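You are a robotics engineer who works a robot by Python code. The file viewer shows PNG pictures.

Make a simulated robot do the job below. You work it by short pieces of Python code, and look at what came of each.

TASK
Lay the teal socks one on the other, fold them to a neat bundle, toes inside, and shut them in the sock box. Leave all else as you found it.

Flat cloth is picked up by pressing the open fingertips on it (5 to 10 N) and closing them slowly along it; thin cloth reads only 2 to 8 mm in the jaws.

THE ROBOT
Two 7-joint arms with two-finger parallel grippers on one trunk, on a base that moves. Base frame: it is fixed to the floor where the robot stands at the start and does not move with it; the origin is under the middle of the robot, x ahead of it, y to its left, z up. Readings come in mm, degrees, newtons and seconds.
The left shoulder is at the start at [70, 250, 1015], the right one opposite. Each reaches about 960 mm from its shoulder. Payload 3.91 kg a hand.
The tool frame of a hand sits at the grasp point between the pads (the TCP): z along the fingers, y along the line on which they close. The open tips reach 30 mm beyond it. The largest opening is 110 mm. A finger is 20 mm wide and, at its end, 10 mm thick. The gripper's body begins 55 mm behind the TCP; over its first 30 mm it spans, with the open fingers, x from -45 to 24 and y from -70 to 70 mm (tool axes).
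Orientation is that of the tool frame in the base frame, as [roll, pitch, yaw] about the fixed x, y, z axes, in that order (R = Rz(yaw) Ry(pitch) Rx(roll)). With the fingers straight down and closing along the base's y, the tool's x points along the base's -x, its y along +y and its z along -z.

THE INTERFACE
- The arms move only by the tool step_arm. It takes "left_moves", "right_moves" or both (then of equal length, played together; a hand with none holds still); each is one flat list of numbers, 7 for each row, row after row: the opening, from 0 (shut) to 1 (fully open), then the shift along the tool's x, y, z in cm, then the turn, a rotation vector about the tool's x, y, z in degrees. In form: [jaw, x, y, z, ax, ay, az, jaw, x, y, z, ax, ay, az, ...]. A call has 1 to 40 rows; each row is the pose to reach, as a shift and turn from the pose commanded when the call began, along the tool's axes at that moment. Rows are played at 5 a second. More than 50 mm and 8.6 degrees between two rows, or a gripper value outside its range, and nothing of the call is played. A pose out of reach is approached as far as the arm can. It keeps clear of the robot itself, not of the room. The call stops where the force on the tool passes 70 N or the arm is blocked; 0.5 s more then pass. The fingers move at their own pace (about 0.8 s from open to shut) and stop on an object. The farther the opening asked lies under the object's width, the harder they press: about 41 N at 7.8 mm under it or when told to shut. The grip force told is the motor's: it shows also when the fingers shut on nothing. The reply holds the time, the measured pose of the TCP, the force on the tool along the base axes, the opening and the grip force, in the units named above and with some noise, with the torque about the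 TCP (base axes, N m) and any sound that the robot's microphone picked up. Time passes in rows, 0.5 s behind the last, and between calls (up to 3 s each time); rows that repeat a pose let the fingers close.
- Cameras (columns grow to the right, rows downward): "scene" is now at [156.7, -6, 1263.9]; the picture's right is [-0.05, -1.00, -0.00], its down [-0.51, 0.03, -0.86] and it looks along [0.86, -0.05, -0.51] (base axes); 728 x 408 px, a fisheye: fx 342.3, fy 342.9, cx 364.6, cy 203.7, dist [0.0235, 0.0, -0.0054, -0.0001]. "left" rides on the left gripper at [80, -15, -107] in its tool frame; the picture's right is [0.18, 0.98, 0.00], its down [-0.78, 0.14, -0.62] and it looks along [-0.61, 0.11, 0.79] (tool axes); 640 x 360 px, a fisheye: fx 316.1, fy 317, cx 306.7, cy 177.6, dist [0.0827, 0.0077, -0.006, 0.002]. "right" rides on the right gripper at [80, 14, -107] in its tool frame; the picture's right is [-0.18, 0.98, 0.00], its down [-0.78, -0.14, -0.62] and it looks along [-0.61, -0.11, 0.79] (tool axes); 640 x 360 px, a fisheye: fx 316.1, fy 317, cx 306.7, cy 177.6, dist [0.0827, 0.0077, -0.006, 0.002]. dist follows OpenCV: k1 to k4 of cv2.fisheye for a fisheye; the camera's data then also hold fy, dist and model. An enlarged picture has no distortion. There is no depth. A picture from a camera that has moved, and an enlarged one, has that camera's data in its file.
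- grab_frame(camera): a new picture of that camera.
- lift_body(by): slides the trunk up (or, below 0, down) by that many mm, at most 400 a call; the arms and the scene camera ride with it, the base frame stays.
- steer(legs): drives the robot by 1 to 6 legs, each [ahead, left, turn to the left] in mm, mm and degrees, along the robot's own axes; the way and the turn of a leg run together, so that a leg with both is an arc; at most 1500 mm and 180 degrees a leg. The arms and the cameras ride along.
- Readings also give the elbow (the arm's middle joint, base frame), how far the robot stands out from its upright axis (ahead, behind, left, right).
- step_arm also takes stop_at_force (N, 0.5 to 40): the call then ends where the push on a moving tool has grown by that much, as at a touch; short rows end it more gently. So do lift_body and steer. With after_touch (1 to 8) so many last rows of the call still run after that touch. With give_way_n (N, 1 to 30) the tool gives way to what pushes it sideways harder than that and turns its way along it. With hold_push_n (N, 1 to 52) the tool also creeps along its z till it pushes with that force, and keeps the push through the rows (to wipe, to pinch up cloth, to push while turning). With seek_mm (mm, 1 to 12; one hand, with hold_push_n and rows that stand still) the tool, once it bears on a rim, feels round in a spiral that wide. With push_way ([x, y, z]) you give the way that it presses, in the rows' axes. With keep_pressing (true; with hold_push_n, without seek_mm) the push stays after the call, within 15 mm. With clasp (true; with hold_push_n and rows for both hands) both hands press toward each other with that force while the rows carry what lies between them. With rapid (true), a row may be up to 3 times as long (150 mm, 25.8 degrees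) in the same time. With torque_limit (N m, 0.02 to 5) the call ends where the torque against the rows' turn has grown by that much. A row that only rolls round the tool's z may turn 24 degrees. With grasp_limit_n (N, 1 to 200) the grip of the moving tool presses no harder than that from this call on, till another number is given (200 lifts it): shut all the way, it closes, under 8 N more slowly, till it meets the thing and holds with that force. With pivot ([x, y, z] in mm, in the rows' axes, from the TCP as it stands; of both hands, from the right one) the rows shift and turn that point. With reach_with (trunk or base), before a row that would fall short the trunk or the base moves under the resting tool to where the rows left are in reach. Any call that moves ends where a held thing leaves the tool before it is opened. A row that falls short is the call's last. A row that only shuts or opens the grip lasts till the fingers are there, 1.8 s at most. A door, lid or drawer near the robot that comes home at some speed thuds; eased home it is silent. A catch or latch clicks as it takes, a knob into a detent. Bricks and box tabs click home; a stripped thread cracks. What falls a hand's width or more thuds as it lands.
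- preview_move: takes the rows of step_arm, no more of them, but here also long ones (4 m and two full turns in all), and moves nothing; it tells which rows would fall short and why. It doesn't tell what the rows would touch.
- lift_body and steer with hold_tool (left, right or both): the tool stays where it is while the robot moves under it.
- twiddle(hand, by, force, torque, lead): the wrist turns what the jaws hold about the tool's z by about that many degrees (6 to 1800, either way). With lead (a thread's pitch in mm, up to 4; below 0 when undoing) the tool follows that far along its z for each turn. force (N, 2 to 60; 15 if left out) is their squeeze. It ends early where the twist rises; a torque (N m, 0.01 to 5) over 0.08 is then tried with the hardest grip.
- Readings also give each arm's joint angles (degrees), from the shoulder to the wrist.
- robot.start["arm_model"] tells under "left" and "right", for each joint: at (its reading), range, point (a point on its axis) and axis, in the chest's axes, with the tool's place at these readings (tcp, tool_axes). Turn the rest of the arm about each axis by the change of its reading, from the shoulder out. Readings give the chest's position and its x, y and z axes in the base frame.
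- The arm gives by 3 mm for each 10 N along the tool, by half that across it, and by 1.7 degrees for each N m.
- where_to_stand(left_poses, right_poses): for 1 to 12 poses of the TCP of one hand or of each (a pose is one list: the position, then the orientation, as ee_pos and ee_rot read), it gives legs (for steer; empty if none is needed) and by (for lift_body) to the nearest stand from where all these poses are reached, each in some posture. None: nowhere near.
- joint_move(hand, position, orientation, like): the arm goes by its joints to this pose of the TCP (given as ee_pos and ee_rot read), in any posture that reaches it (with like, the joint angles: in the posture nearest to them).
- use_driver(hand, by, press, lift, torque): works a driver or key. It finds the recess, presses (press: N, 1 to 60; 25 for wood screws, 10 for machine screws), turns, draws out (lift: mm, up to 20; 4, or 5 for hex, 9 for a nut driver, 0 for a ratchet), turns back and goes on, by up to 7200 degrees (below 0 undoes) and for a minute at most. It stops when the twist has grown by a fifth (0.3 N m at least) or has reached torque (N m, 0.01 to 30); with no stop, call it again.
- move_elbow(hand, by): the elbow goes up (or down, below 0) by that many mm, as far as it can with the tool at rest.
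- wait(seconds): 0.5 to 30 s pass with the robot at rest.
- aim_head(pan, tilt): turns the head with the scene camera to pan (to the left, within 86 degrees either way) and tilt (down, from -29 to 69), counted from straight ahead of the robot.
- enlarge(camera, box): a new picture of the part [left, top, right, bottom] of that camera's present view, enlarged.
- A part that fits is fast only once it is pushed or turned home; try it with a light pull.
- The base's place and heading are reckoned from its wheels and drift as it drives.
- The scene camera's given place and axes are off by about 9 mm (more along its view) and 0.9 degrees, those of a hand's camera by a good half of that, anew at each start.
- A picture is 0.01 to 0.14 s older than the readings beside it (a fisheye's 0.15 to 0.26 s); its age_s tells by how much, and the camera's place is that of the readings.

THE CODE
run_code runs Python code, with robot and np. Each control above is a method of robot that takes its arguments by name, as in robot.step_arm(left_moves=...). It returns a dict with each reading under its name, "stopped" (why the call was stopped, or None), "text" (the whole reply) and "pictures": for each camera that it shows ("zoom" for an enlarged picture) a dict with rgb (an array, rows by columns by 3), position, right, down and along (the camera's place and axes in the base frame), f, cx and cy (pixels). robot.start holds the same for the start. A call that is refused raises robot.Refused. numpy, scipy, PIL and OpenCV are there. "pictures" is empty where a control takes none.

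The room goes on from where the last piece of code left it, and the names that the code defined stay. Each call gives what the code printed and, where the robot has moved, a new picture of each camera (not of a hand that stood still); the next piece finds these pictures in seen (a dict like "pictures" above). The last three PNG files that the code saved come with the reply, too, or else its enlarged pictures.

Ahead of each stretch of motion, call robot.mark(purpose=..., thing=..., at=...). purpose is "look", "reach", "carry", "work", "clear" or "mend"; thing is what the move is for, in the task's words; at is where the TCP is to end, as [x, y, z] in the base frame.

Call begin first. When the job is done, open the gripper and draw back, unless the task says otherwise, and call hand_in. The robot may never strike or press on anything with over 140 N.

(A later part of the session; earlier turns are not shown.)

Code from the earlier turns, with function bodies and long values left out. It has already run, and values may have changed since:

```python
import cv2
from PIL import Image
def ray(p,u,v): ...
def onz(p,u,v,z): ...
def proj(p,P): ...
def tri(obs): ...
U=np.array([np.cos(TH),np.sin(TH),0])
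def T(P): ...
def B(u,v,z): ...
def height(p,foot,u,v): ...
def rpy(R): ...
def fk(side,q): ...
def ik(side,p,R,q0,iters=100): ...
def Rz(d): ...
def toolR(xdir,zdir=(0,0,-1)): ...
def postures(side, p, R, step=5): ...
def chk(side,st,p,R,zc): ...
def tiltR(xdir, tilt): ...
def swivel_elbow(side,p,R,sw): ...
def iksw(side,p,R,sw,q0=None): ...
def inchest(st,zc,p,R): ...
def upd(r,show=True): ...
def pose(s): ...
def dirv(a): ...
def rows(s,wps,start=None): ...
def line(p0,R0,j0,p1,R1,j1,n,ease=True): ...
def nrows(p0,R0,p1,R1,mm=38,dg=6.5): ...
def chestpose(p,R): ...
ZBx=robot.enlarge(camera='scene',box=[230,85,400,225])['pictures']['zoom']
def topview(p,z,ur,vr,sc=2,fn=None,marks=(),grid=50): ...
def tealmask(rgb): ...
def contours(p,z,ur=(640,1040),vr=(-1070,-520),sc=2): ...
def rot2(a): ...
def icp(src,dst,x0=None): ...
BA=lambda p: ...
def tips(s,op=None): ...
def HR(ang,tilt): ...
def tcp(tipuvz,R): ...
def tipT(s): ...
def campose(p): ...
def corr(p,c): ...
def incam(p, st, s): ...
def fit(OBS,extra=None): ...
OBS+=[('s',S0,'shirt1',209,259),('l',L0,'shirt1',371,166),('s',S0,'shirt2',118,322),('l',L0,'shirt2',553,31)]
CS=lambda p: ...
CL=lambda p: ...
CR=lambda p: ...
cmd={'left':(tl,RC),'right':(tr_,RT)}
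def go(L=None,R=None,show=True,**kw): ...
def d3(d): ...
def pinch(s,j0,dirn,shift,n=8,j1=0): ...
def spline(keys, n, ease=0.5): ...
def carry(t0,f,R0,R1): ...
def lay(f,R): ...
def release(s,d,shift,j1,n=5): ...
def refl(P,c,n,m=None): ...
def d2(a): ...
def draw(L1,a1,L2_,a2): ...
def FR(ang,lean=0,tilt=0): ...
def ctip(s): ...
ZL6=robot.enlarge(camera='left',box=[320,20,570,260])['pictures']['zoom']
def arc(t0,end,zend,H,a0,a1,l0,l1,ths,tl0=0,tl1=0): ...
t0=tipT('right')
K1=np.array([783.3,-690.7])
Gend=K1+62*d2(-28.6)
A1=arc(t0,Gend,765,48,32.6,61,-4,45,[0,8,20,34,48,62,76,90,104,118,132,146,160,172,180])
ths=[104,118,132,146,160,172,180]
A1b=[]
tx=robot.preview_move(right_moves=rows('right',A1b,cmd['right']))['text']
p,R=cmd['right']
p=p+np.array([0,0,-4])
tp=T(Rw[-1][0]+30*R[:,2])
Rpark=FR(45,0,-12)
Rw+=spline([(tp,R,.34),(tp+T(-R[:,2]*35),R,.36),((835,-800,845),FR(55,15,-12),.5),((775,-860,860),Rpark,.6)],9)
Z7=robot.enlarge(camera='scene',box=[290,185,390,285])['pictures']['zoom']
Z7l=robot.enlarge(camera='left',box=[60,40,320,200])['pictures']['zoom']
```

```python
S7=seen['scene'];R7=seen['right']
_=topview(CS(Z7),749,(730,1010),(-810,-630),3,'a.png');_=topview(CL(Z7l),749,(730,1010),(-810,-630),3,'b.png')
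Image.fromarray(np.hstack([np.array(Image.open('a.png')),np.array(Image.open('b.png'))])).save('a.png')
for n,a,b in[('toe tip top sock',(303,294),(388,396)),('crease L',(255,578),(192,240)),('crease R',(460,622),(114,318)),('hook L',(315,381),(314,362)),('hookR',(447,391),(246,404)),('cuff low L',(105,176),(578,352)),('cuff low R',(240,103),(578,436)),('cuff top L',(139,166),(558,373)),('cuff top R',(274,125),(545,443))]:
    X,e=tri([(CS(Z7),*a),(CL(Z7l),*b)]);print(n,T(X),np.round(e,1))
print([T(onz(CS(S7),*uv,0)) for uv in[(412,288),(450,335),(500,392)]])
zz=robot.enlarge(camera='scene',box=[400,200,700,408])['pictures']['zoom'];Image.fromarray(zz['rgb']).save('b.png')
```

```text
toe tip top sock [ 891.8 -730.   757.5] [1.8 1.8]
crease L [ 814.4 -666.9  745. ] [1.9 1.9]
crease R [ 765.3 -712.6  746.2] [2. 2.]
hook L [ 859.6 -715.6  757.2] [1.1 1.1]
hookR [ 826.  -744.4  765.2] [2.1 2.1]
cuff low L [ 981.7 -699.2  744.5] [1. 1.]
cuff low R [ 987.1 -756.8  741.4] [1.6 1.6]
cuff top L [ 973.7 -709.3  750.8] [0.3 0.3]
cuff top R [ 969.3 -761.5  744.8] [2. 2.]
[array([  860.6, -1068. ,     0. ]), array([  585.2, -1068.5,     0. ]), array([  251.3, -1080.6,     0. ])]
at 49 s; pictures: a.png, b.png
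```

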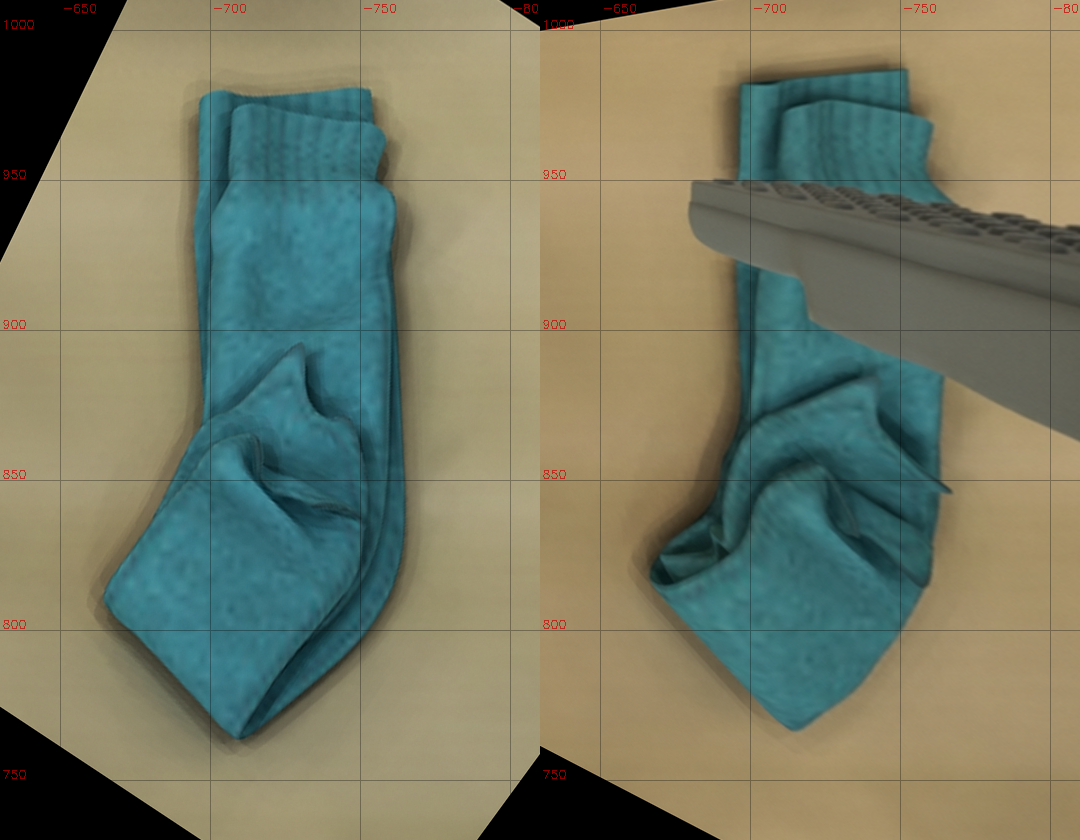

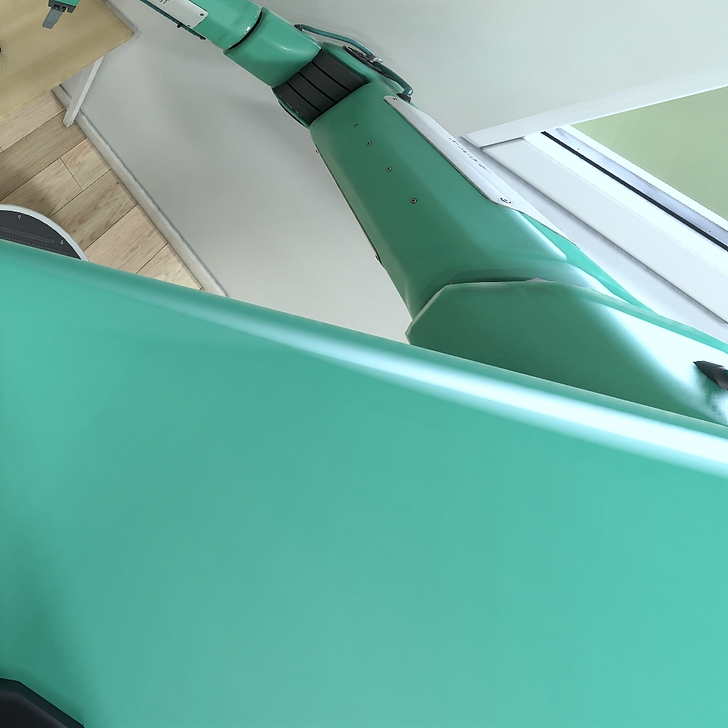

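```python
g2=np.array([965,-731.]);Rg2=FR(90,4,0);J2=46/110
Lw=spline([(ctip('left'),cmd['left'][1],.45),((972,-705,835),Rg2,J2),((*g2,785),Rg2,J2),((*g2,755),Rg2,J2)],10)
K2=np.array([888,-730.]);G2=K2+55*d2(170)
ths=[0,8,20,34,48,62,76,90,104,118,132,146,160,172,180]
test=Lw+arc(np.array([946,-731,744.]),G2,774,42,90,80,4,-42,ths)
print(robot.preview_move(left_moves=rows('left',test,cmd['left']))['text'])
robot.mark(purpose='reach',thing='cuffs of the teal socks',at=Lw[-1][0].tolist())
r=go(Lw,None)
r=go([Lw[-1]]*6,None,hold_push_n=7)
zz=robot.enlarge(camera='left',box=[200,20,420,200])
```

```text
every row is in reach
t 51.2 stopped: None
  left T [ 966.1 -729.7  782.8] rot [-175.4, -0.1, 126.9] F [0.3, -0.6, -0.5] open 46.3 g 0.1 elbT [ 954.7 -370.8 1076.2] q [61.4, 38.5, -83.7, 80.7, 74.1, -75.2, -2.1]
  right T [ 771.  -866.8  887.5] rot [179.5, -11.8, 82.0] F [0.3, 0.7, 0.9] open 66.1 g 0.2 elbT [ 386.2 -987.6 1030.5] q [57.4, 18.0, -68.7, 90.5, -116.5, 88.0, -26.2]
   left joints allow a turn about the tool's z of: [170.0, -180.0]
   robot x, y, heading: [562.7, -151.4, -8.5]
   stands out: [688.0, 290.0, 561.0, 433.0]
  tip left [ 963.7 -729.7  752.9] dev [-1.   1.3 -2.1]
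t 52.5 stopped: None
  left T [ 965.9 -729.7  772.2] rot [-175.7, -0.2, 127.0] F [0.4, 1.9, 6.1] open 46.3 g 0.6 elbT [ 949.5 -373.8 1073.3] q [60.7, 38.1, -83.8, 79.7, 73.4, -74.3, -2.3]
  right T [ 770.7 -866.5  887.6] rot [179.5, -11.8, 82.0] F [-0.3, 0.2, 0.1] open 66.1 g 0.1 elbT [ 386.2 -987.6 1030.5] q [57.4, 17.9, -68.7, 90.4, -116.5, 88.0, -26.3]
   left joints allow a turn about the tool's z of: [170.0, -180.0]
   robot x, y, heading: [562.7, -151.4, -8.5]
   stands out: [687.0, 290.0, 559.0, 433.0]
  tip left [ 963.7 -729.6  742.3] dev [ -1.2   1.3 -12.7]
at 53 s; pictures: scene, left, 075_zoom.png
```

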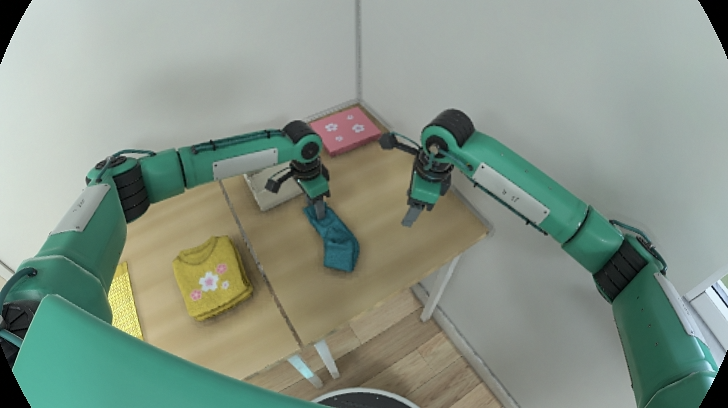

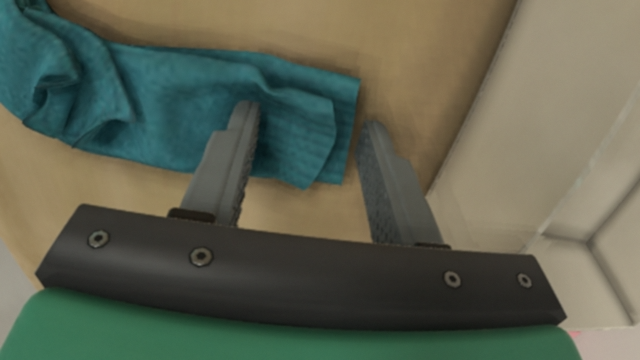

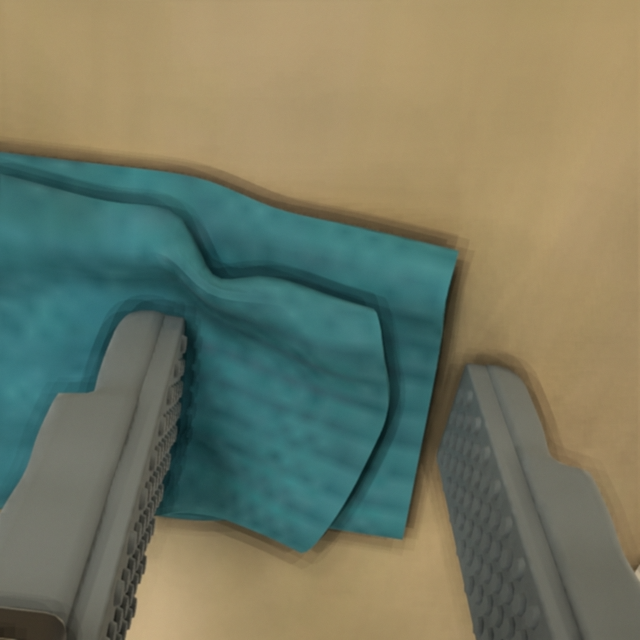

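```python
robot.mark(purpose='reach',thing='cuffs of the teal socks',at=(cmd['left'][0]-19*U).tolist())
w=pinch('left',J2,np.array([-1,0.]),19)
r=go(w+[w[-1]],None,hold_push_n=7)
zz=robot.enlarge(camera='left',box=[200,20,420,200])
```

```text
t 54.7 stopped: None
  left T [ 948.5 -729.9  772.3] rot [-175.5, 0.1, 126.9] F [1.4, 0.6, 6.1] open 7.3 g 5.2 elbT [ 949.6 -372.8 1071.6] q [60.2, 38.2, -83.9, 82.6, 72.5, -74.5, 0.4]
  right T [ 770.7 -866.7  887.6] rot [179.5, -11.8, 82.0] F [0.1, 0.0, -1.0] open 66.1 g 0.0 elbT [ 386.2 -987.6 1030.5] q [57.4, 17.9, -68.7, 90.4, -116.5, 88.0, -26.3]
   left joints allow a turn about the tool's z of: [170.0, -180.0]
   robot x, y, heading: [562.7, -151.4, -8.5]
   stands out: [675.0, 290.0, 559.0, 433.0]
  tip left [ 946.1 -729.9  742.4] dev [ 1.5 -0.1  0.1]
at 55 s; pictures: scene, left, 078_zoom.png
```

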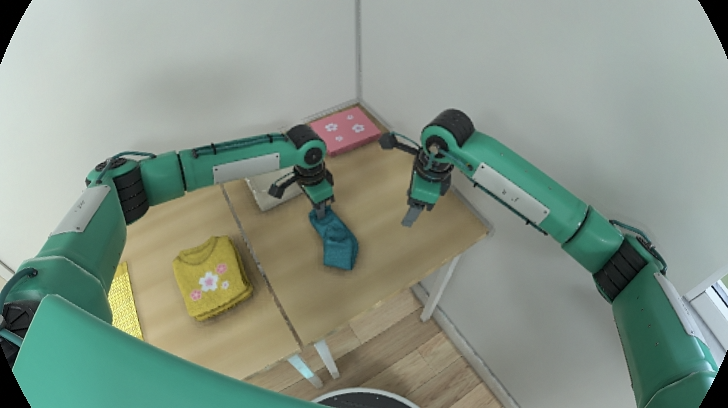

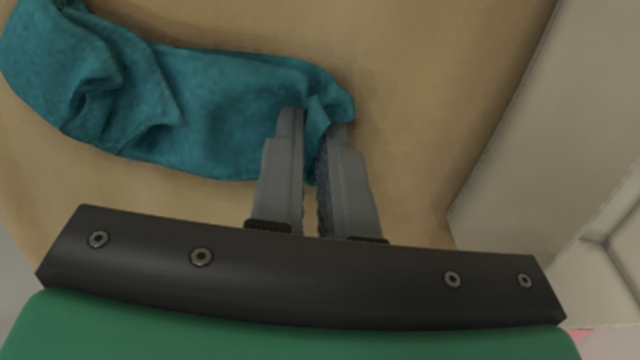

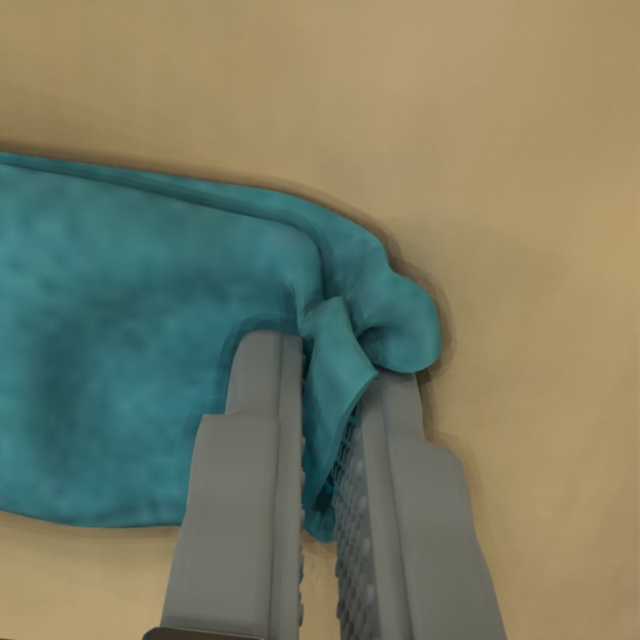

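```python
Z8=robot.enlarge(camera='scene',box=[290,185,390,285])['pictures']['zoom']
_=topview(CS(Z8),749,(730,1010),(-810,-630),3,'a.png')
t0=tipT('left')
A2=arc(t0,G2,774,42,90,80,4,-42,ths)
robot.mark(purpose='work',thing='fold the cuffs of the teal socks over the toes',at=A2[-1][0].tolist())
r=go(A2[:7],None)
zz=robot.enlarge(camera='left',box=[120,20,420,220]);Image.fromarray(zz['pictures']['zoom']['rgb']).save('b.png')
```

```text
t 56.7 stopped: None
  left T [ 893.6 -725.3  822.9] rot [164.4, -0.4, 122.5] F [0.9, 0.2, 0.1] open 3.9 g 41.1 elbT [ 958.9 -376.9 1089.4] q [63.8, 38.3, -89.9, 102.5, 51.1, -84.3, 19.7]
  right T [ 770.7 -866.5  887.4] rot [179.6, -11.8, 82.0] F [0.3, 0.6, -0.1] open 66.1 g 0.2 elbT [ 386.2 -987.6 1030.5] q [57.4, 17.9, -68.7, 90.4, -116.5, 88.0, -26.2]
   left joints allow a turn about the tool's z of: [210.0, -220.0]
   robot x, y, heading: [562.7, -151.4, -8.5]
   stands out: [637.0, 290.0, 552.0, 434.0]
  tip left [ 901.7 -725.7  794. ] dev [-2.   0.4 -1.1]
at 57 s; pictures: scene, left, a.png, b.png
```

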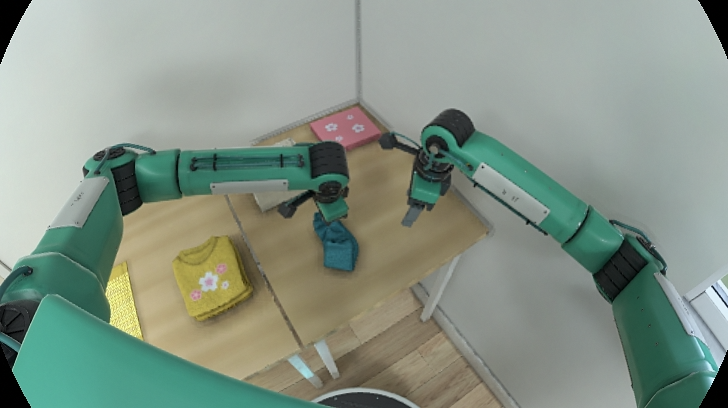

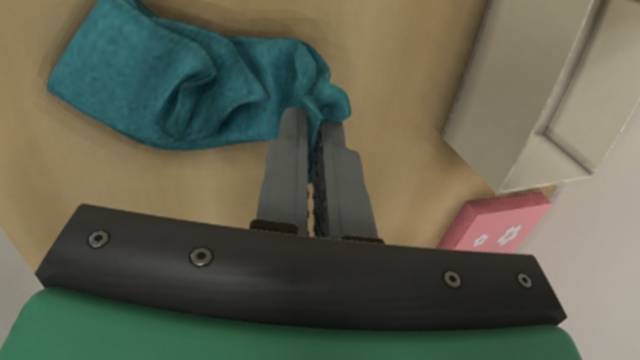

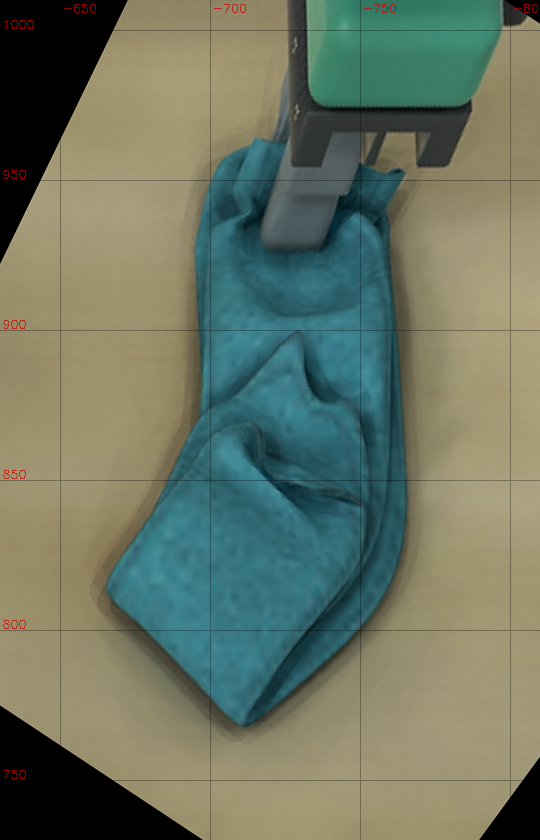

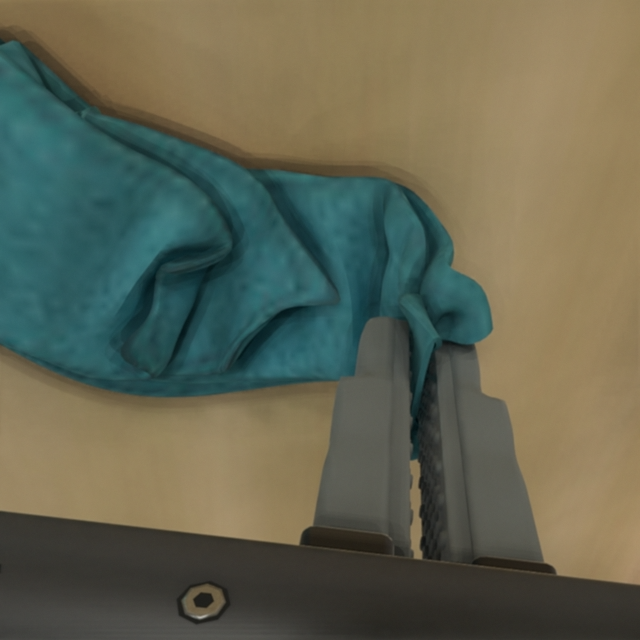

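```python
G2=np.array([836,-721.5]);A2b=[]
for th in[90,104,118,132,146,160,172,180]:
    s=(1-np.cos(np.radians(th)))/2;k=(th-76)/104
    xy=t0[:2]+(G2-t0[:2])*s;z=t0[2]+(773-t0[2])*s+42*np.sin(np.radians(th))
    R=FR(85.8+(80-85.8)*k,-15.4+(-50+15.4)*k,0);A2b.append((tcp((*xy,z),R),R,0))
tx=robot.preview_move(left_moves=rows('left',A2b,cmd['left']))['text'];print(tx)
if tx.startswith('every'):
    robot.mark(purpose='work',thing='fold the cuffs of the teal socks over the toes',at=A2b[-1][0].tolist())
    r=go(A2b,None)
    zz=robot.enlarge(camera='left',box=[200,10,460,200])
```

```text
every row is in reach
t 59.2 stopped: None
  left T [ 811.6 -718.3  787.9] rot [130.3, -0.2, 116.8] F [0.9, 0.9, -0.5] open 4.0 g 41.0 elbT [ 916.9 -453.1 1041.1] q [59.9, 25.2, -108.2, 107.9, 14.6, -104.8, 40.0]
  right T [ 770.6 -866.7  887.4] rot [179.6, -11.9, 82.0] F [0.1, -0.1, -0.2] open 66.1 g 0.0 elbT [ 385.  -992.6 1028.3] q [57.4, 17.9, -68.7, 90.3, -116.6, 87.9, -26.3]
   left joints allow a turn about the tool's z of: [240.0, -200.0]
   robot x, y, heading: [562.7, -151.4, -8.5]
   stands out: [637.0, 290.0, 478.0, 434.0]
  tip left [ 834.1 -722.2  768.5] dev [-1.8 -0.8 -4.4]
at 59 s; pictures: scene, left, 086_zoom.png
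```

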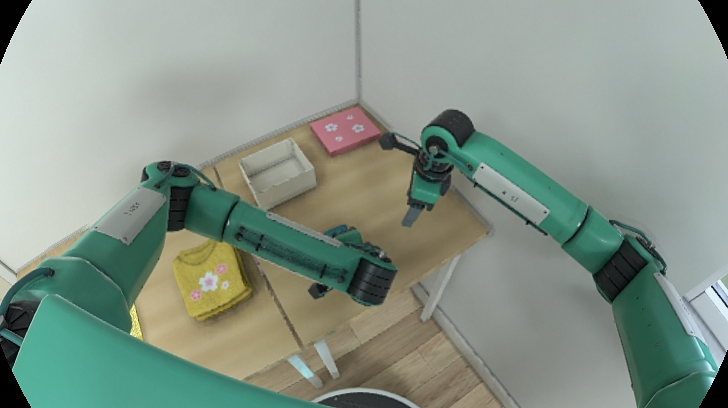

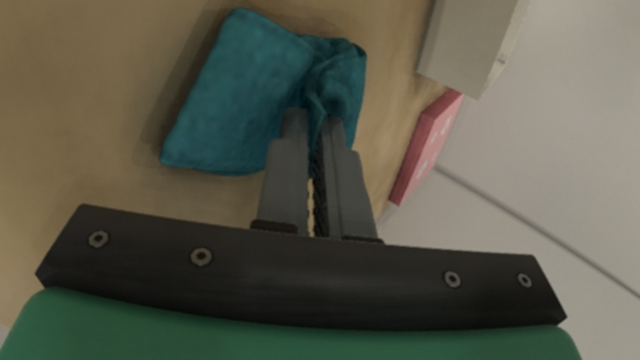

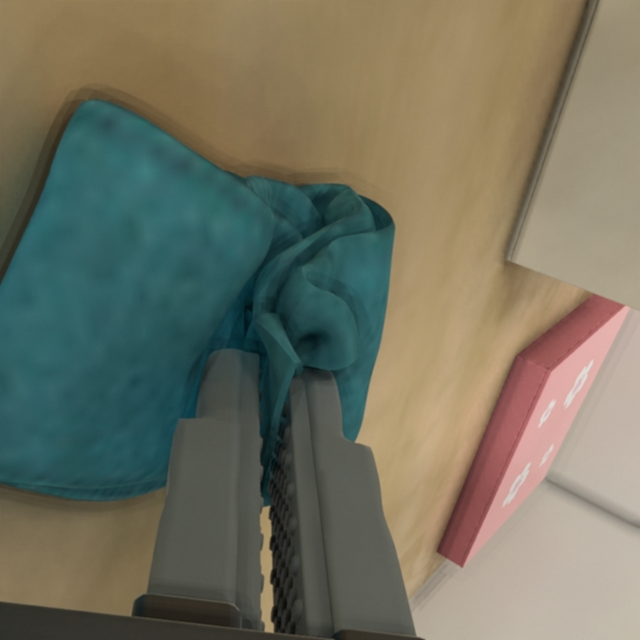

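```python
p,R=cmd['left']
Lw=[(p+R[:,1]*17*i/4,R,0.36*i/4) for i in range(1,5)]
robot.mark(purpose='clear',thing='cuffs of the teal socks',at=Lw[-1][0].tolist())
r=go(Lw,None)
zz=robot.enlarge(camera='left',box=[160,10,420,200])
```

```text
t 60.3 stopped: None
  left T [ 823.4 -719.9  803.5] rot [130.1, -0.5, 116.9] F [0.1, 0.2, 0.3] open 38.8 g 0.1 elbT [ 927.1 -449.2 1048.7] q [62.2, 26.2, -108.3, 109.2, 16.2, -105.0, 39.2]
  right T [ 770.7 -866.7  887.4] rot [179.6, -11.9, 82.0] F [0.5, 0.7, 0.3] open 66.1 g 0.1 elbT [ 385.  -991.  1026.3] q [57.5, 17.9, -68.6, 90.5, -116.4, 88.1, -26.2]
   left joints allow a turn about the tool's z of: [240.0, -210.0]
   robot x, y, heading: [562.7, -151.4, -8.5]
   stands out: [637.0, 290.0, 484.0, 434.0]
  tip left [ 846.  -723.7  784.2] dev [-0.7 -0.5 -1.8]
at 60 s; pictures: scene, left, 089_zoom.png
```

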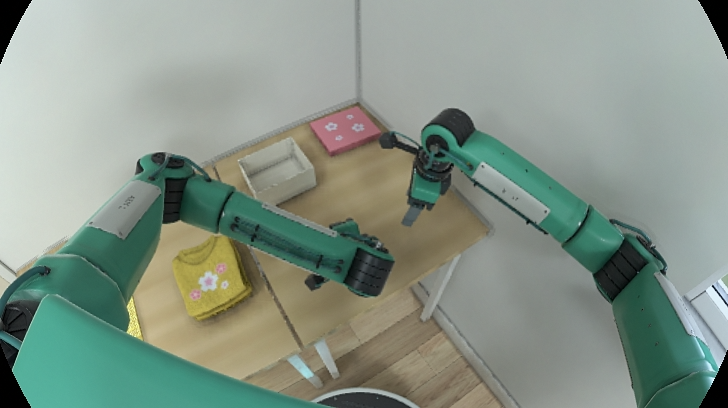

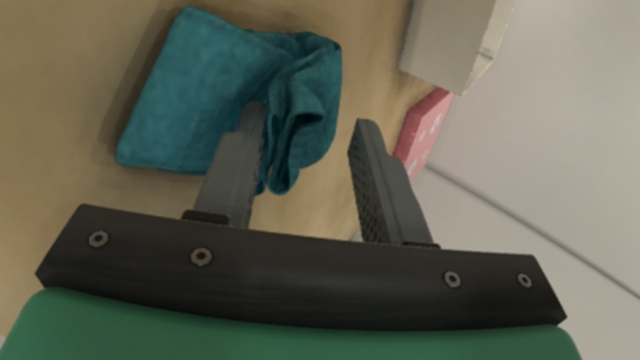

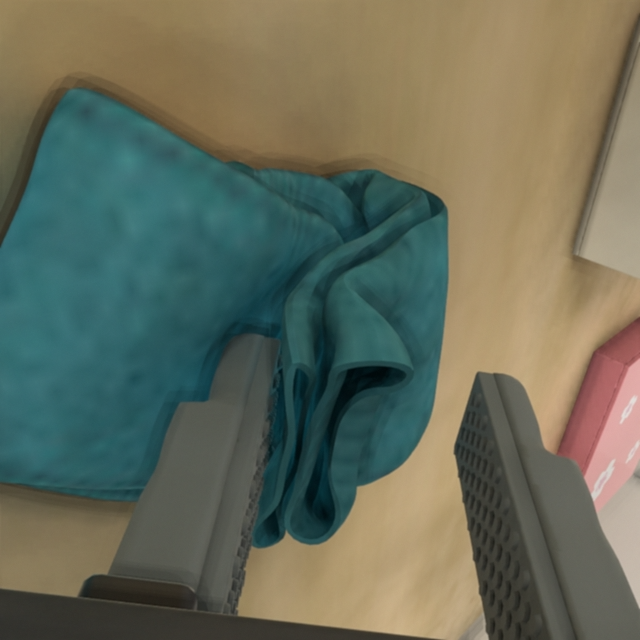

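```python
p,R=cmd['left'];tp=ctip('left');dn=np.r_[d2(170),0]
Rb=FR(150,0,0)
Lw=spline([(tp,R,.36),(tp+25*dn+[0,0,10],R,.38),(tp+55*dn+[0,0,28],FR(82,-46,0),.45),((800,-700,850),FR(110,-22,0),.8),((830,-705,850),Rb,1)],18,ease=0.25)
tx=robot.preview_move(left_moves=rows('left',Lw,cmd['left']))['text'];print(tx)
if tx.startswith('every'):
    robot.mark(purpose='clear',thing='cuffs of the teal socks',at=Lw[-1][0].tolist())
    r=go(Lw,None)
    Z9=robot.enlarge(camera='scene',box=[300,205,380,285])['pictures']['zoom'];Z9l=robot.enlarge(camera='left',box=[180,0,440,170])['pictures']['zoom']
```

```text
every row is in reach
t 65.0 stopped: None
  left T [ 830.3 -703.4  876.6] rot [179.6, -0.1, -173.4] F [-0.5, -0.1, -0.3] open 110.0 g 0.1 elbT [ 963.  -359.4 1088.8] q [63.3, 41.1, -81.9, 111.0, 67.9, -88.4, 84.0]
  right T [ 770.8 -866.4  887.4] rot [179.6, -11.8, 82.0] F [-0.7, 1.3, 1.0] open 66.1 g 0.1 elbT [ 389.6 -989.9 1026.2] q [57.5, 17.9, -68.6, 90.5, -116.4, 88.1, -26.2]
   left joints allow a turn about the tool's z of: [260.0, -90.0]
   robot x, y, heading: [562.7, -151.4, -8.5]
   stands out: [637.0, 290.0, 572.0, 433.0]
  tip left [ 830.3 -703.2  846.6] dev [ 0.3  1.6 -3.4]
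at 65 s; pictures: scene, left, 093_zoom.png, 094_zoom.png
```

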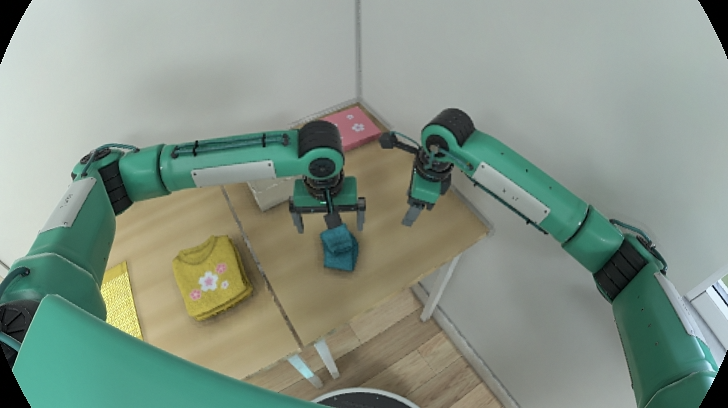

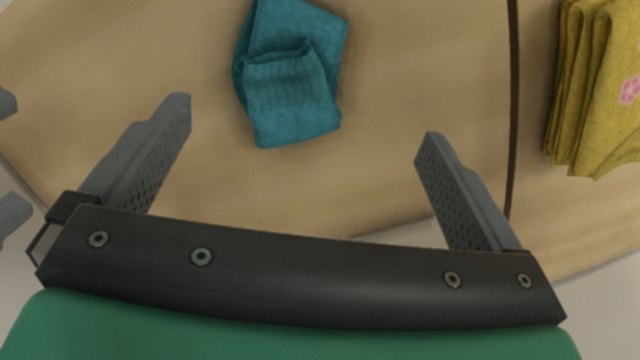

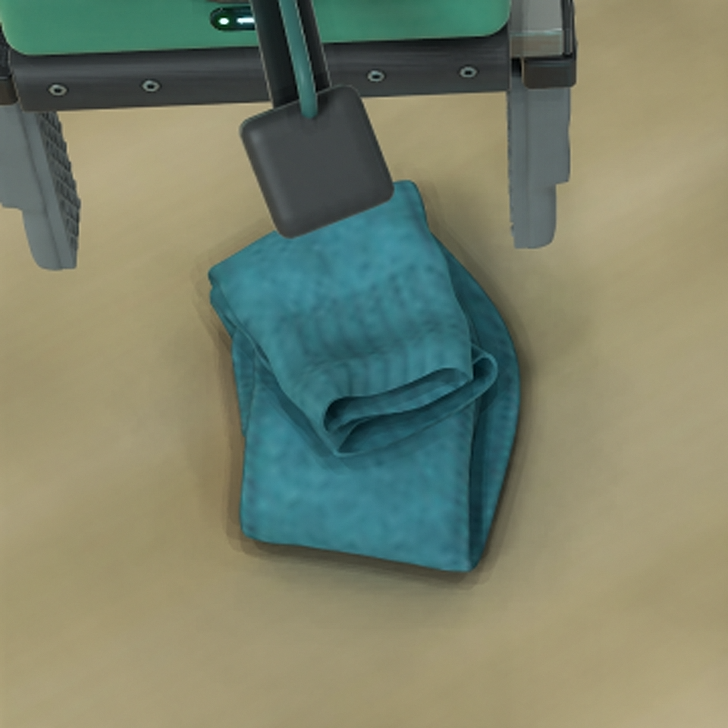

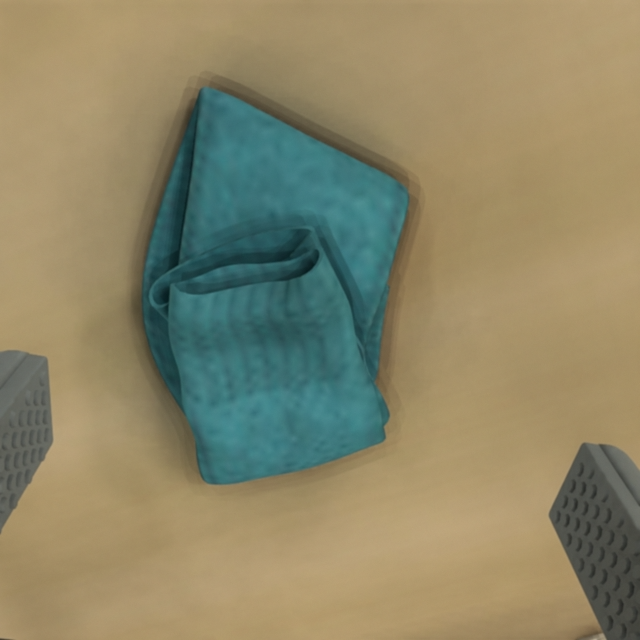

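```python
for n,a,b in[('crease1 L',(246,538),(407,190)),('crease1 R',(473,571),(203,88)),('cuff top L',(325,415),(320,258)),('cuff top R',(470,373),(171,289)),('cuff low L',(338,455),(311,229)),('cuff low R',(495,366),(150,297)),('crease2 L',(210,273),(383,438)),('crease2 R',(413,183),(207,481))]:
    X,e=tri([(CS(Z9),*a),(CL(Z9l),*b)]);print(n,T(X),np.round(e,1))
c=contours(CL(Z9l),750,(730,950),(-810,-630),3)[0];print(cv2.minAreaRect(c.astype(np.float32)))
_=topview(CL(Z9l),750,(730,950),(-810,-630),3,'a.png')
```

```text
crease1 L [ 812.9 -665.7  736.8] [0.7 0.7]
crease1 R [ 766.6 -713.5  740.5] [0. 0.]
cuff top L [ 811.4 -694.9  780.9] [0.2 0.2]
cuff top R [ 808.3 -740.4  765.5] [0.7 0.7]
cuff low L [ 807.9 -695.8  762.6] [0. 0.]
cuff low R [ 809.7 -749.6  758.9] [0.7 0.7]
crease2 L [ 883.9 -696.2  757.3] [0.6 0.6]
crease2 R [ 879.4 -764.1  755.2] [0.7 0.7]
((832.77685546875, -719.3307495117188), (84.56263732910156, 129.377685546875), 68.94331359863281)
at 65 s; pictures: a.png
```

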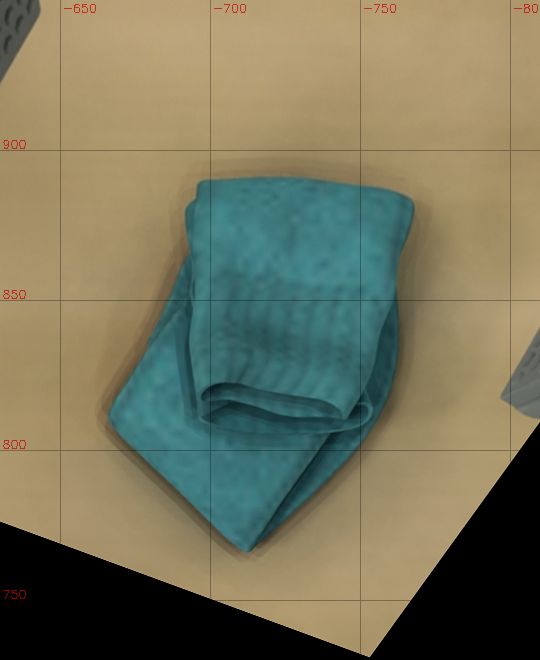

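```python
g3=np.array([834,-722.5]);Rg3=FR(159,0,0);J3=98/110
Lw=spline([(ctip('left'),cmd['left'][1],1),((*g3,795),Rg3,J3),((*g3,746),Rg3,J3)],7)
robot.mark(purpose='reach',thing='sock bundle',at=Lw[-1][0].tolist())
r=go(Lw,None,False)
r=go([Lw[-1]]*4,None,hold_push_n=3)
p,R=cmd['left']
r=go([(p,R,j/110) for j in(90,80,71,62,54,47,41,41)],None)
zz=robot.enlarge(camera='left',box=[170,0,450,220]);zz=robot.enlarge(camera='right',box=[60,0,360,120])
```

```text
t 67.7 stopped: None
  left T [ 832.  -722.   771.3] rot [179.9, 0.1, -164.2] F [-0.1, -0.5, 4.6] open 97.7 g 0.1 elbT [ 938.5 -374.1 1045.1] q [55.9, 36.2, -85.8, 99.0, 59.8, -78.9, 89.3]
  right T [ 770.7 -866.2  887.6] rot [179.5, -11.8, 82.0] F [0.5, -0.2, 0.3] open 66.1 g 0.2 elbT [ 386.5 -991.6 1029.1] q [57.4, 17.9, -68.7, 90.4, -116.5, 88.0, -26.3]
   left joints allow a turn about the tool's z of: [270.0, -140.0]
   robot x, y, heading: [562.7, -151.4, -8.5]
   stands out: [636.0, 290.0, 543.0, 433.0]
  tip left [ 832.  -721.9  741.3] dev [-2.   0.5 -4.7]
t 70.6 stopped: None
  left T [ 832.3 -722.9  769. ] rot [179.8, 0.0, -164.2] F [-0.4, -2.2, 2.1] open 40.5 g 1.7 elbT [ 939.5 -374.1 1045.8] q [55.9, 36.1, -85.7, 99.0, 59.8, -79.1, 89.3]
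  right T [ 770.6 -866.5  887.4] rot [179.6, -11.8, 82.0] F [-0.4, 0.0, -0.4] open 66.1 g 0.1 elbT [ 386.3 -991.9 1028.4] q [57.4, 17.9, -68.7, 90.4, -116.5, 88.0, -26.3]
   left joints allow a turn about the tool's z of: [270.0, -140.0]
   robot x, y, heading: [562.7, -151.4, -8.5]
   stands out: [637.0, 290.0, 542.0, 434.0]
  tip left [ 832.3 -722.8  739. ] dev [ 0.3 -1.  -2.3]
at 71 s; pictures: scene, left, 099_zoom.png, 100_zoom.png
```

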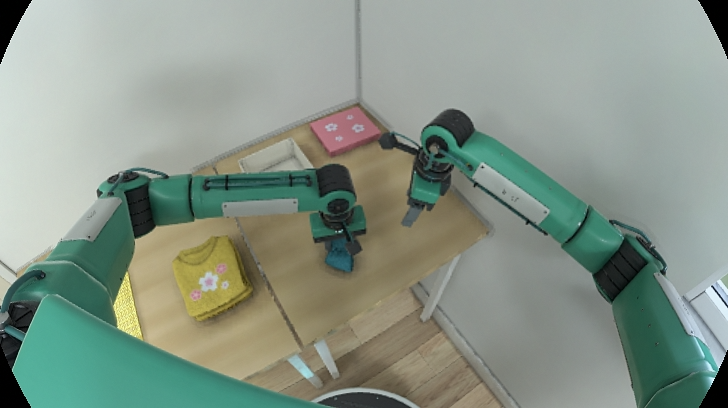

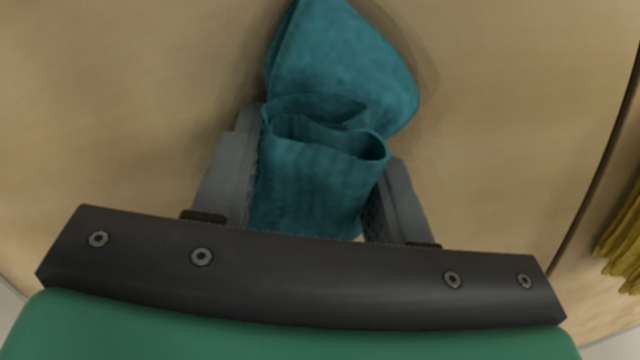

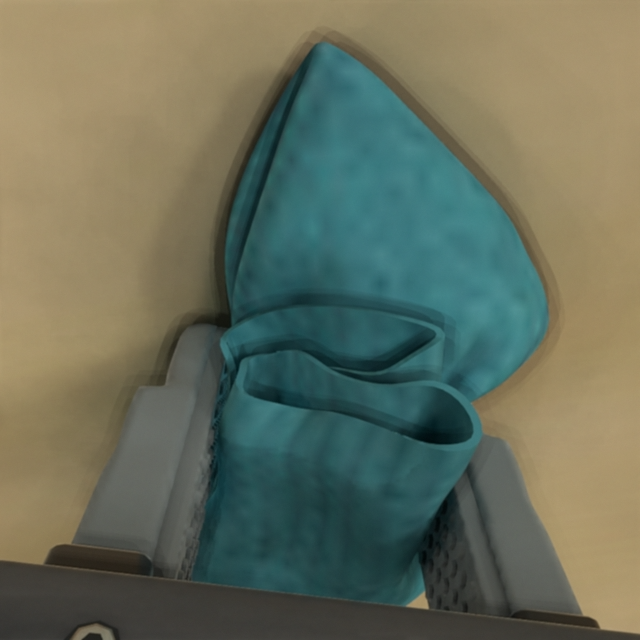

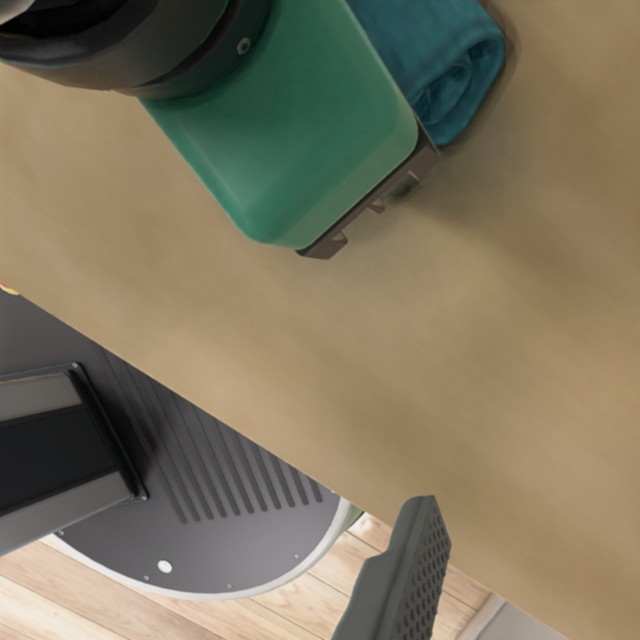

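```python
OBS+=[('l',ZL6,'boxNL',132,228),('l',ZL6,'boxFL',536,288),('l',ZL6,'boxFR',287,546),('l',ZL6,'boxNR',26,515),('s',ZBx,'boxNL',137,536),('s',ZBx,'boxFL',55,397),('l',ZL6,'boxNLb',106,137),('s',ZBx,'boxNLb',166,608)]
def extra(C,X): return [(X[n][2]-740)/1.0 for n in('boxNRb','boxNLb')]+[(X[n][2]-742.5)/2 for n in('toeA1','toeA2','toeB1','toeB2')]
CAL,g,LM,s=fit(OBS,extra);print({k:v.round(2).tolist() for k,v in CAL.items()},g,s.cost)
for n in LM:
    if n[:3] in('box','lid'):print(n,T(LM[n]))
p,R=cmd['left']
robot.mark(purpose='carry',thing='sock bundle',at=(p+[0,0,60]).tolist())
j=30/110
r=go([(p,R,35/110),(p,R,j),(p+[0,0,3],R,j),(p+[0,0,14],R,j),(p+[0,0,32],R,j),(p+[0,0,50],R,j),(p+[0,0,60],R,j)],None)
zz=robot.enlarge(camera='scene',box=[295,195,385,285])
```

```text
{'s': [2.76, -1.42, 7.6, -0.39, 0.19, 0.16], 'l': [-0.32, 0.74, 11.45, -0.38, -0.09, 0.3], 'r': [-1.58, -2.71, -7.78, -0.06, 0.08, -0.11]} [  9.9  29.8  23.6 -63.8  46.2  25.4] 18.311571847488857
boxFL [1176.6 -609.1  814.5]
boxFR [1174.7 -770.1  814.1]
boxNL [1036.9 -608.4  815.2]
boxNLb [1038.2 -609.2  740.1]
boxNR [1034.8 -769.3  812.7]
boxNRb [1034.7 -769.   740.1]
lidNL [1109.8 -855.9  758.5]
lidNR [ 1095.9 -1024.7   761.8]
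t 73.1 stopped: None
  left T [ 833.8 -722.4  829.4] rot [179.7, -0.2, -164.0] F [0.7, -0.7, 0.6] open 29.5 g 0.2 elbT [ 948.  -374.9 1068.5] q [59.3, 37.9, -82.6, 104.3, 63.7, -84.9, 90.6]
  right T [ 770.8 -866.6  887.4] rot [179.6, -11.8, 82.0] F [0.5, 0.5, -0.6] open 66.1 g 0.1 elbT [ 386.3 -991.9 1028.4] q [57.4, 17.9, -68.7, 90.4, -116.5, 88.0, -26.3]
   left joints allow a turn about the tool's z of: [270.0, -110.0]
   robot x, y, heading: [562.7, -151.4, -8.5]
   stands out: [637.0, 290.0, 553.0, 433.0]
  tip left [ 833.7 -722.2  799.4] dev [ 1.8 -0.5 -1.9]
at 73 s; pictures: scene, left, 103_zoom.png
```

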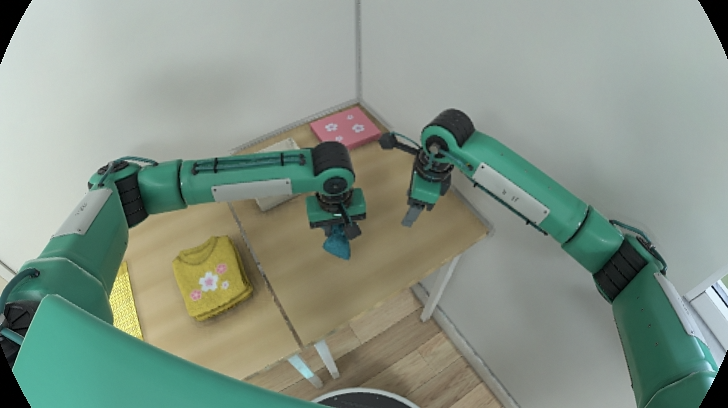

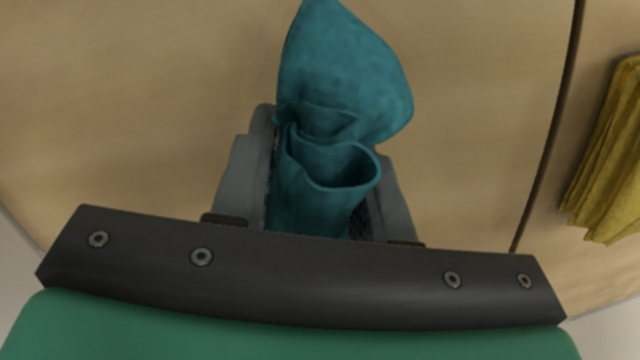

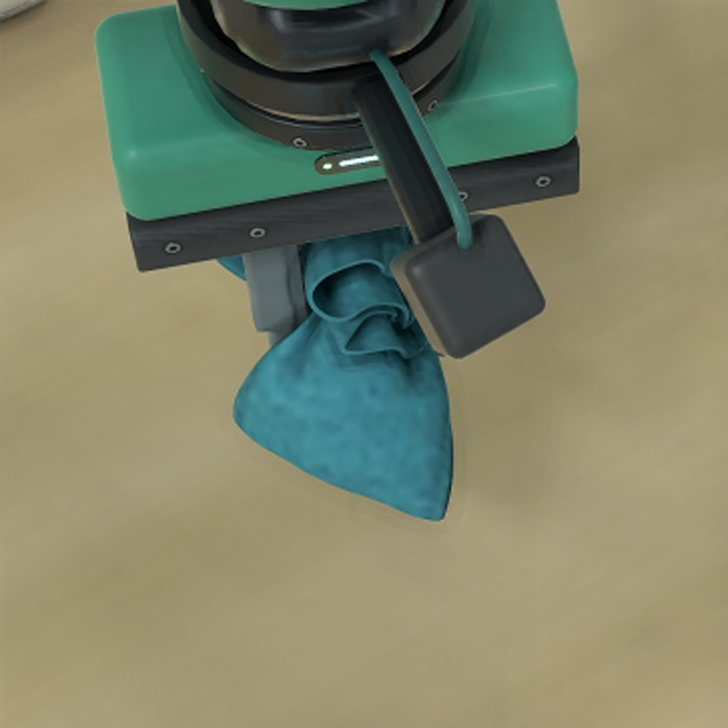

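```python
bc=np.array([1105.8,-690.5]);Rbx=FR(89.5,0,0);j=21/110
p,R=cmd['left'];tp=ctip('left')
Lw=[(p+[0,0,3],R,25/110)]+spline([(tp+[0,0,3],R,25/110),((865,-718,838),FR(152),j),((960,-708,858),FR(122),j),((1070,-695,856),FR(93),j),((*bc,842),Rbx,j)],16,ease=0.4)
tx=robot.preview_move(left_moves=rows('left',Lw,cmd['left']))['text'];print(tx)
if tx.startswith('every'):
    robot.mark(purpose='carry',thing='sock bundle into the sock box',at=Lw[-1][0].tolist())
    r=go(Lw,None)
    Z10=robot.enlarge(camera='scene',box=[225,115,335,225])['pictures']['zoom']
```

```text
every row is in reach
t 77.0 stopped: None
  left T [1106.8 -690.6  866.7] rot [-179.9, -0.5, 126.4] F [0.7, -0.8, -0.3] open 20.8 g 1.0 elbT [ 974.4 -351.3 1134.9] q [70.1, 43.9, -82.0, 70.6, 78.4, -80.0, -18.4]
  right T [ 770.8 -866.   887.6] rot [179.5, -11.8, 82.0] F [0.0, -1.0, -1.2] open 66.1 g 0.0 elbT [ 386.4 -991.5 1031.2] q [57.4, 18.0, -68.7, 90.5, -116.6, 88.0, -26.2]
   left joints allow a turn about the tool's z of: [150.0, -190.0]
   robot x, y, heading: [562.7, -151.4, -8.5]
   stands out: [749.0, 290.0, 589.0, 433.0]
  tip left [1106.7 -690.3  836.7] dev [ 1.  -0.1 -5.3]
at 77 s; pictures: scene, left, 107_zoom.png
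```

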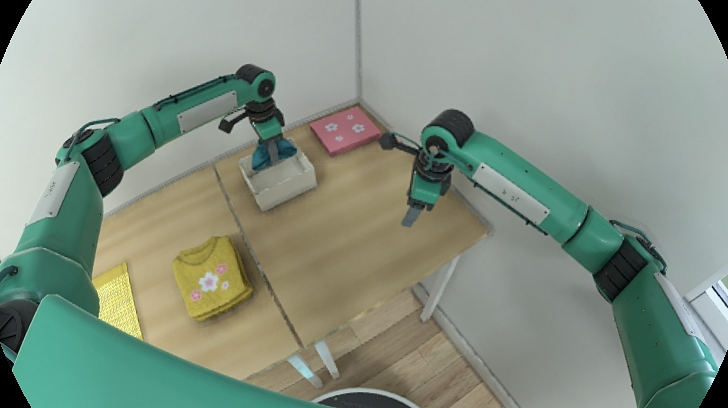

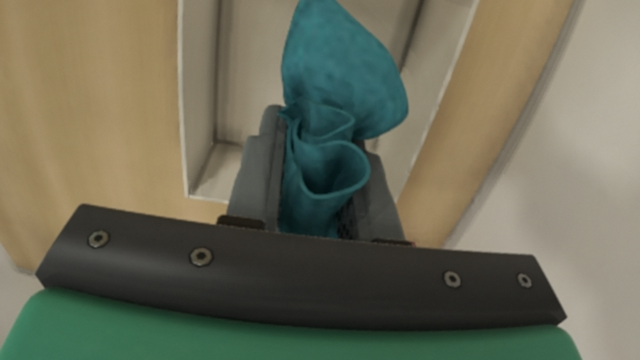

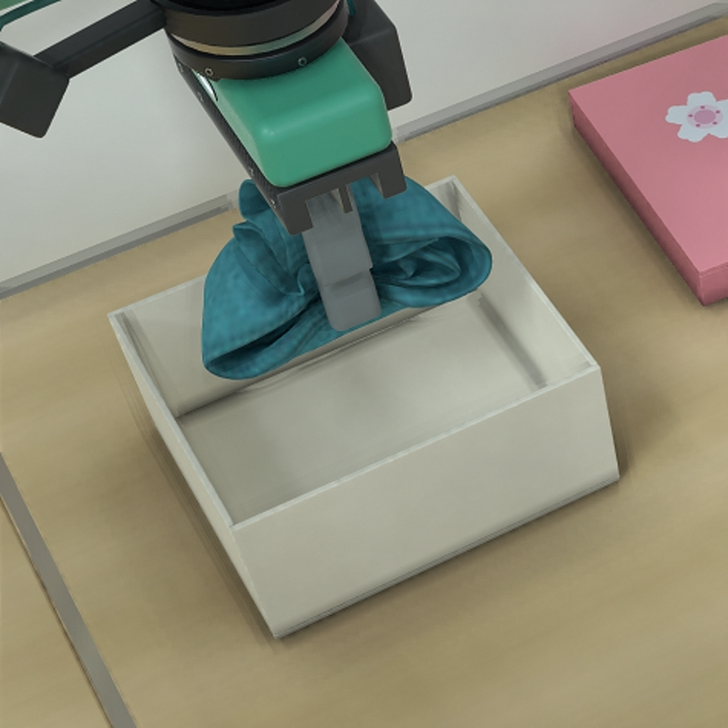

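```python
e1=T(onz(CS(Z10),203,368,836));e2=T(onz(CS(Z10),492,260,840));print(e1,e2)
if e1[1]<-616 and e2[1]>-763:
    Lw=line(*cmd['left'],j,tcp((*bc,750),Rbx),Rbx,j,7)
    robot.mark(purpose='carry',thing='sock bundle into the sock box',at=Lw[-1][0].tolist())
    r=go(Lw,None,stop_at_force=None) if False else go(Lw,None)
    p,R=cmd['left']
    Lw=[(p,R,x/110) for x in(32,48,64,78)]+line(p,R,78/110,p+[0,0,105],R,78/110,6)
    robot.mark(purpose='clear',thing='sock bundle',at=Lw[-1][0].tolist())
    r=go(Lw,None)
    Z11=robot.enlarge(camera='scene',box=[225,115,335,225])['pictures']['zoom']
```

```text
[1099.2 -628.4  836. ] [1086.7 -751.   840. ]
t 78.8 stopped: None
  left T [1106.8 -692.2  776.8] rot [-179.8, -0.4, 126.5] F [-0.2, 0.6, 3.0] open 21.2 g 1.4 elbT [ 960.9 -368.3 1092.1] q [64.2, 39.5, -83.9, 62.0, 77.0, -71.8, -21.4]
  right T [ 770.9 -866.1  887.6] rot [179.5, -11.8, 82.0] F [0.1, 0.0, 0.6] open 66.1 g 0.1 elbT [ 385.8 -992.9 1025.9] q [57.5, 18.0, -68.6, 90.5, -116.5, 88.1, -26.2]
   left joints allow a turn about the tool's z of: [150.0, -190.0]
   robot x, y, heading: [562.7, -151.4, -8.5]
   stands out: [748.0, 290.0, 562.0, 433.0]
  tip left [1106.7 -692.   746.8] dev [ 1.  -1.7 -3.2]
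t 81.5 stopped: None
  left T [1106.7 -690.5  880.1] rot [-179.9, -0.2, 126.5] F [-0.3, -1.0, 0.3] open 78.1 g 0.0 elbT [ 975.1 -346.8 1138.3] q [71.2, 44.5, -82.0, 71.7, 78.8, -80.8, -17.8]
  right T [ 771.  -866.1  887.4] rot [179.6, -11.8, 82.0] F [-0.9, 0.1, -0.6] open 66.1 g 0.1 elbT [ 385.7 -992.  1030.3] q [57.3, 18.0, -68.7, 90.4, -116.6, 87.9, -26.2]
   left joints allow a turn about the tool's z of: [150.0, -190.0]
   robot x, y, heading: [562.7, -151.4, -8.5]
   stands out: [748.0, 290.0, 592.0, 433.0]
  tip left [1106.6 -690.4  850.1] dev [ 0.9 -0.  -4.9]
at 81 s; pictures: scene, left, 111_zoom.png
```

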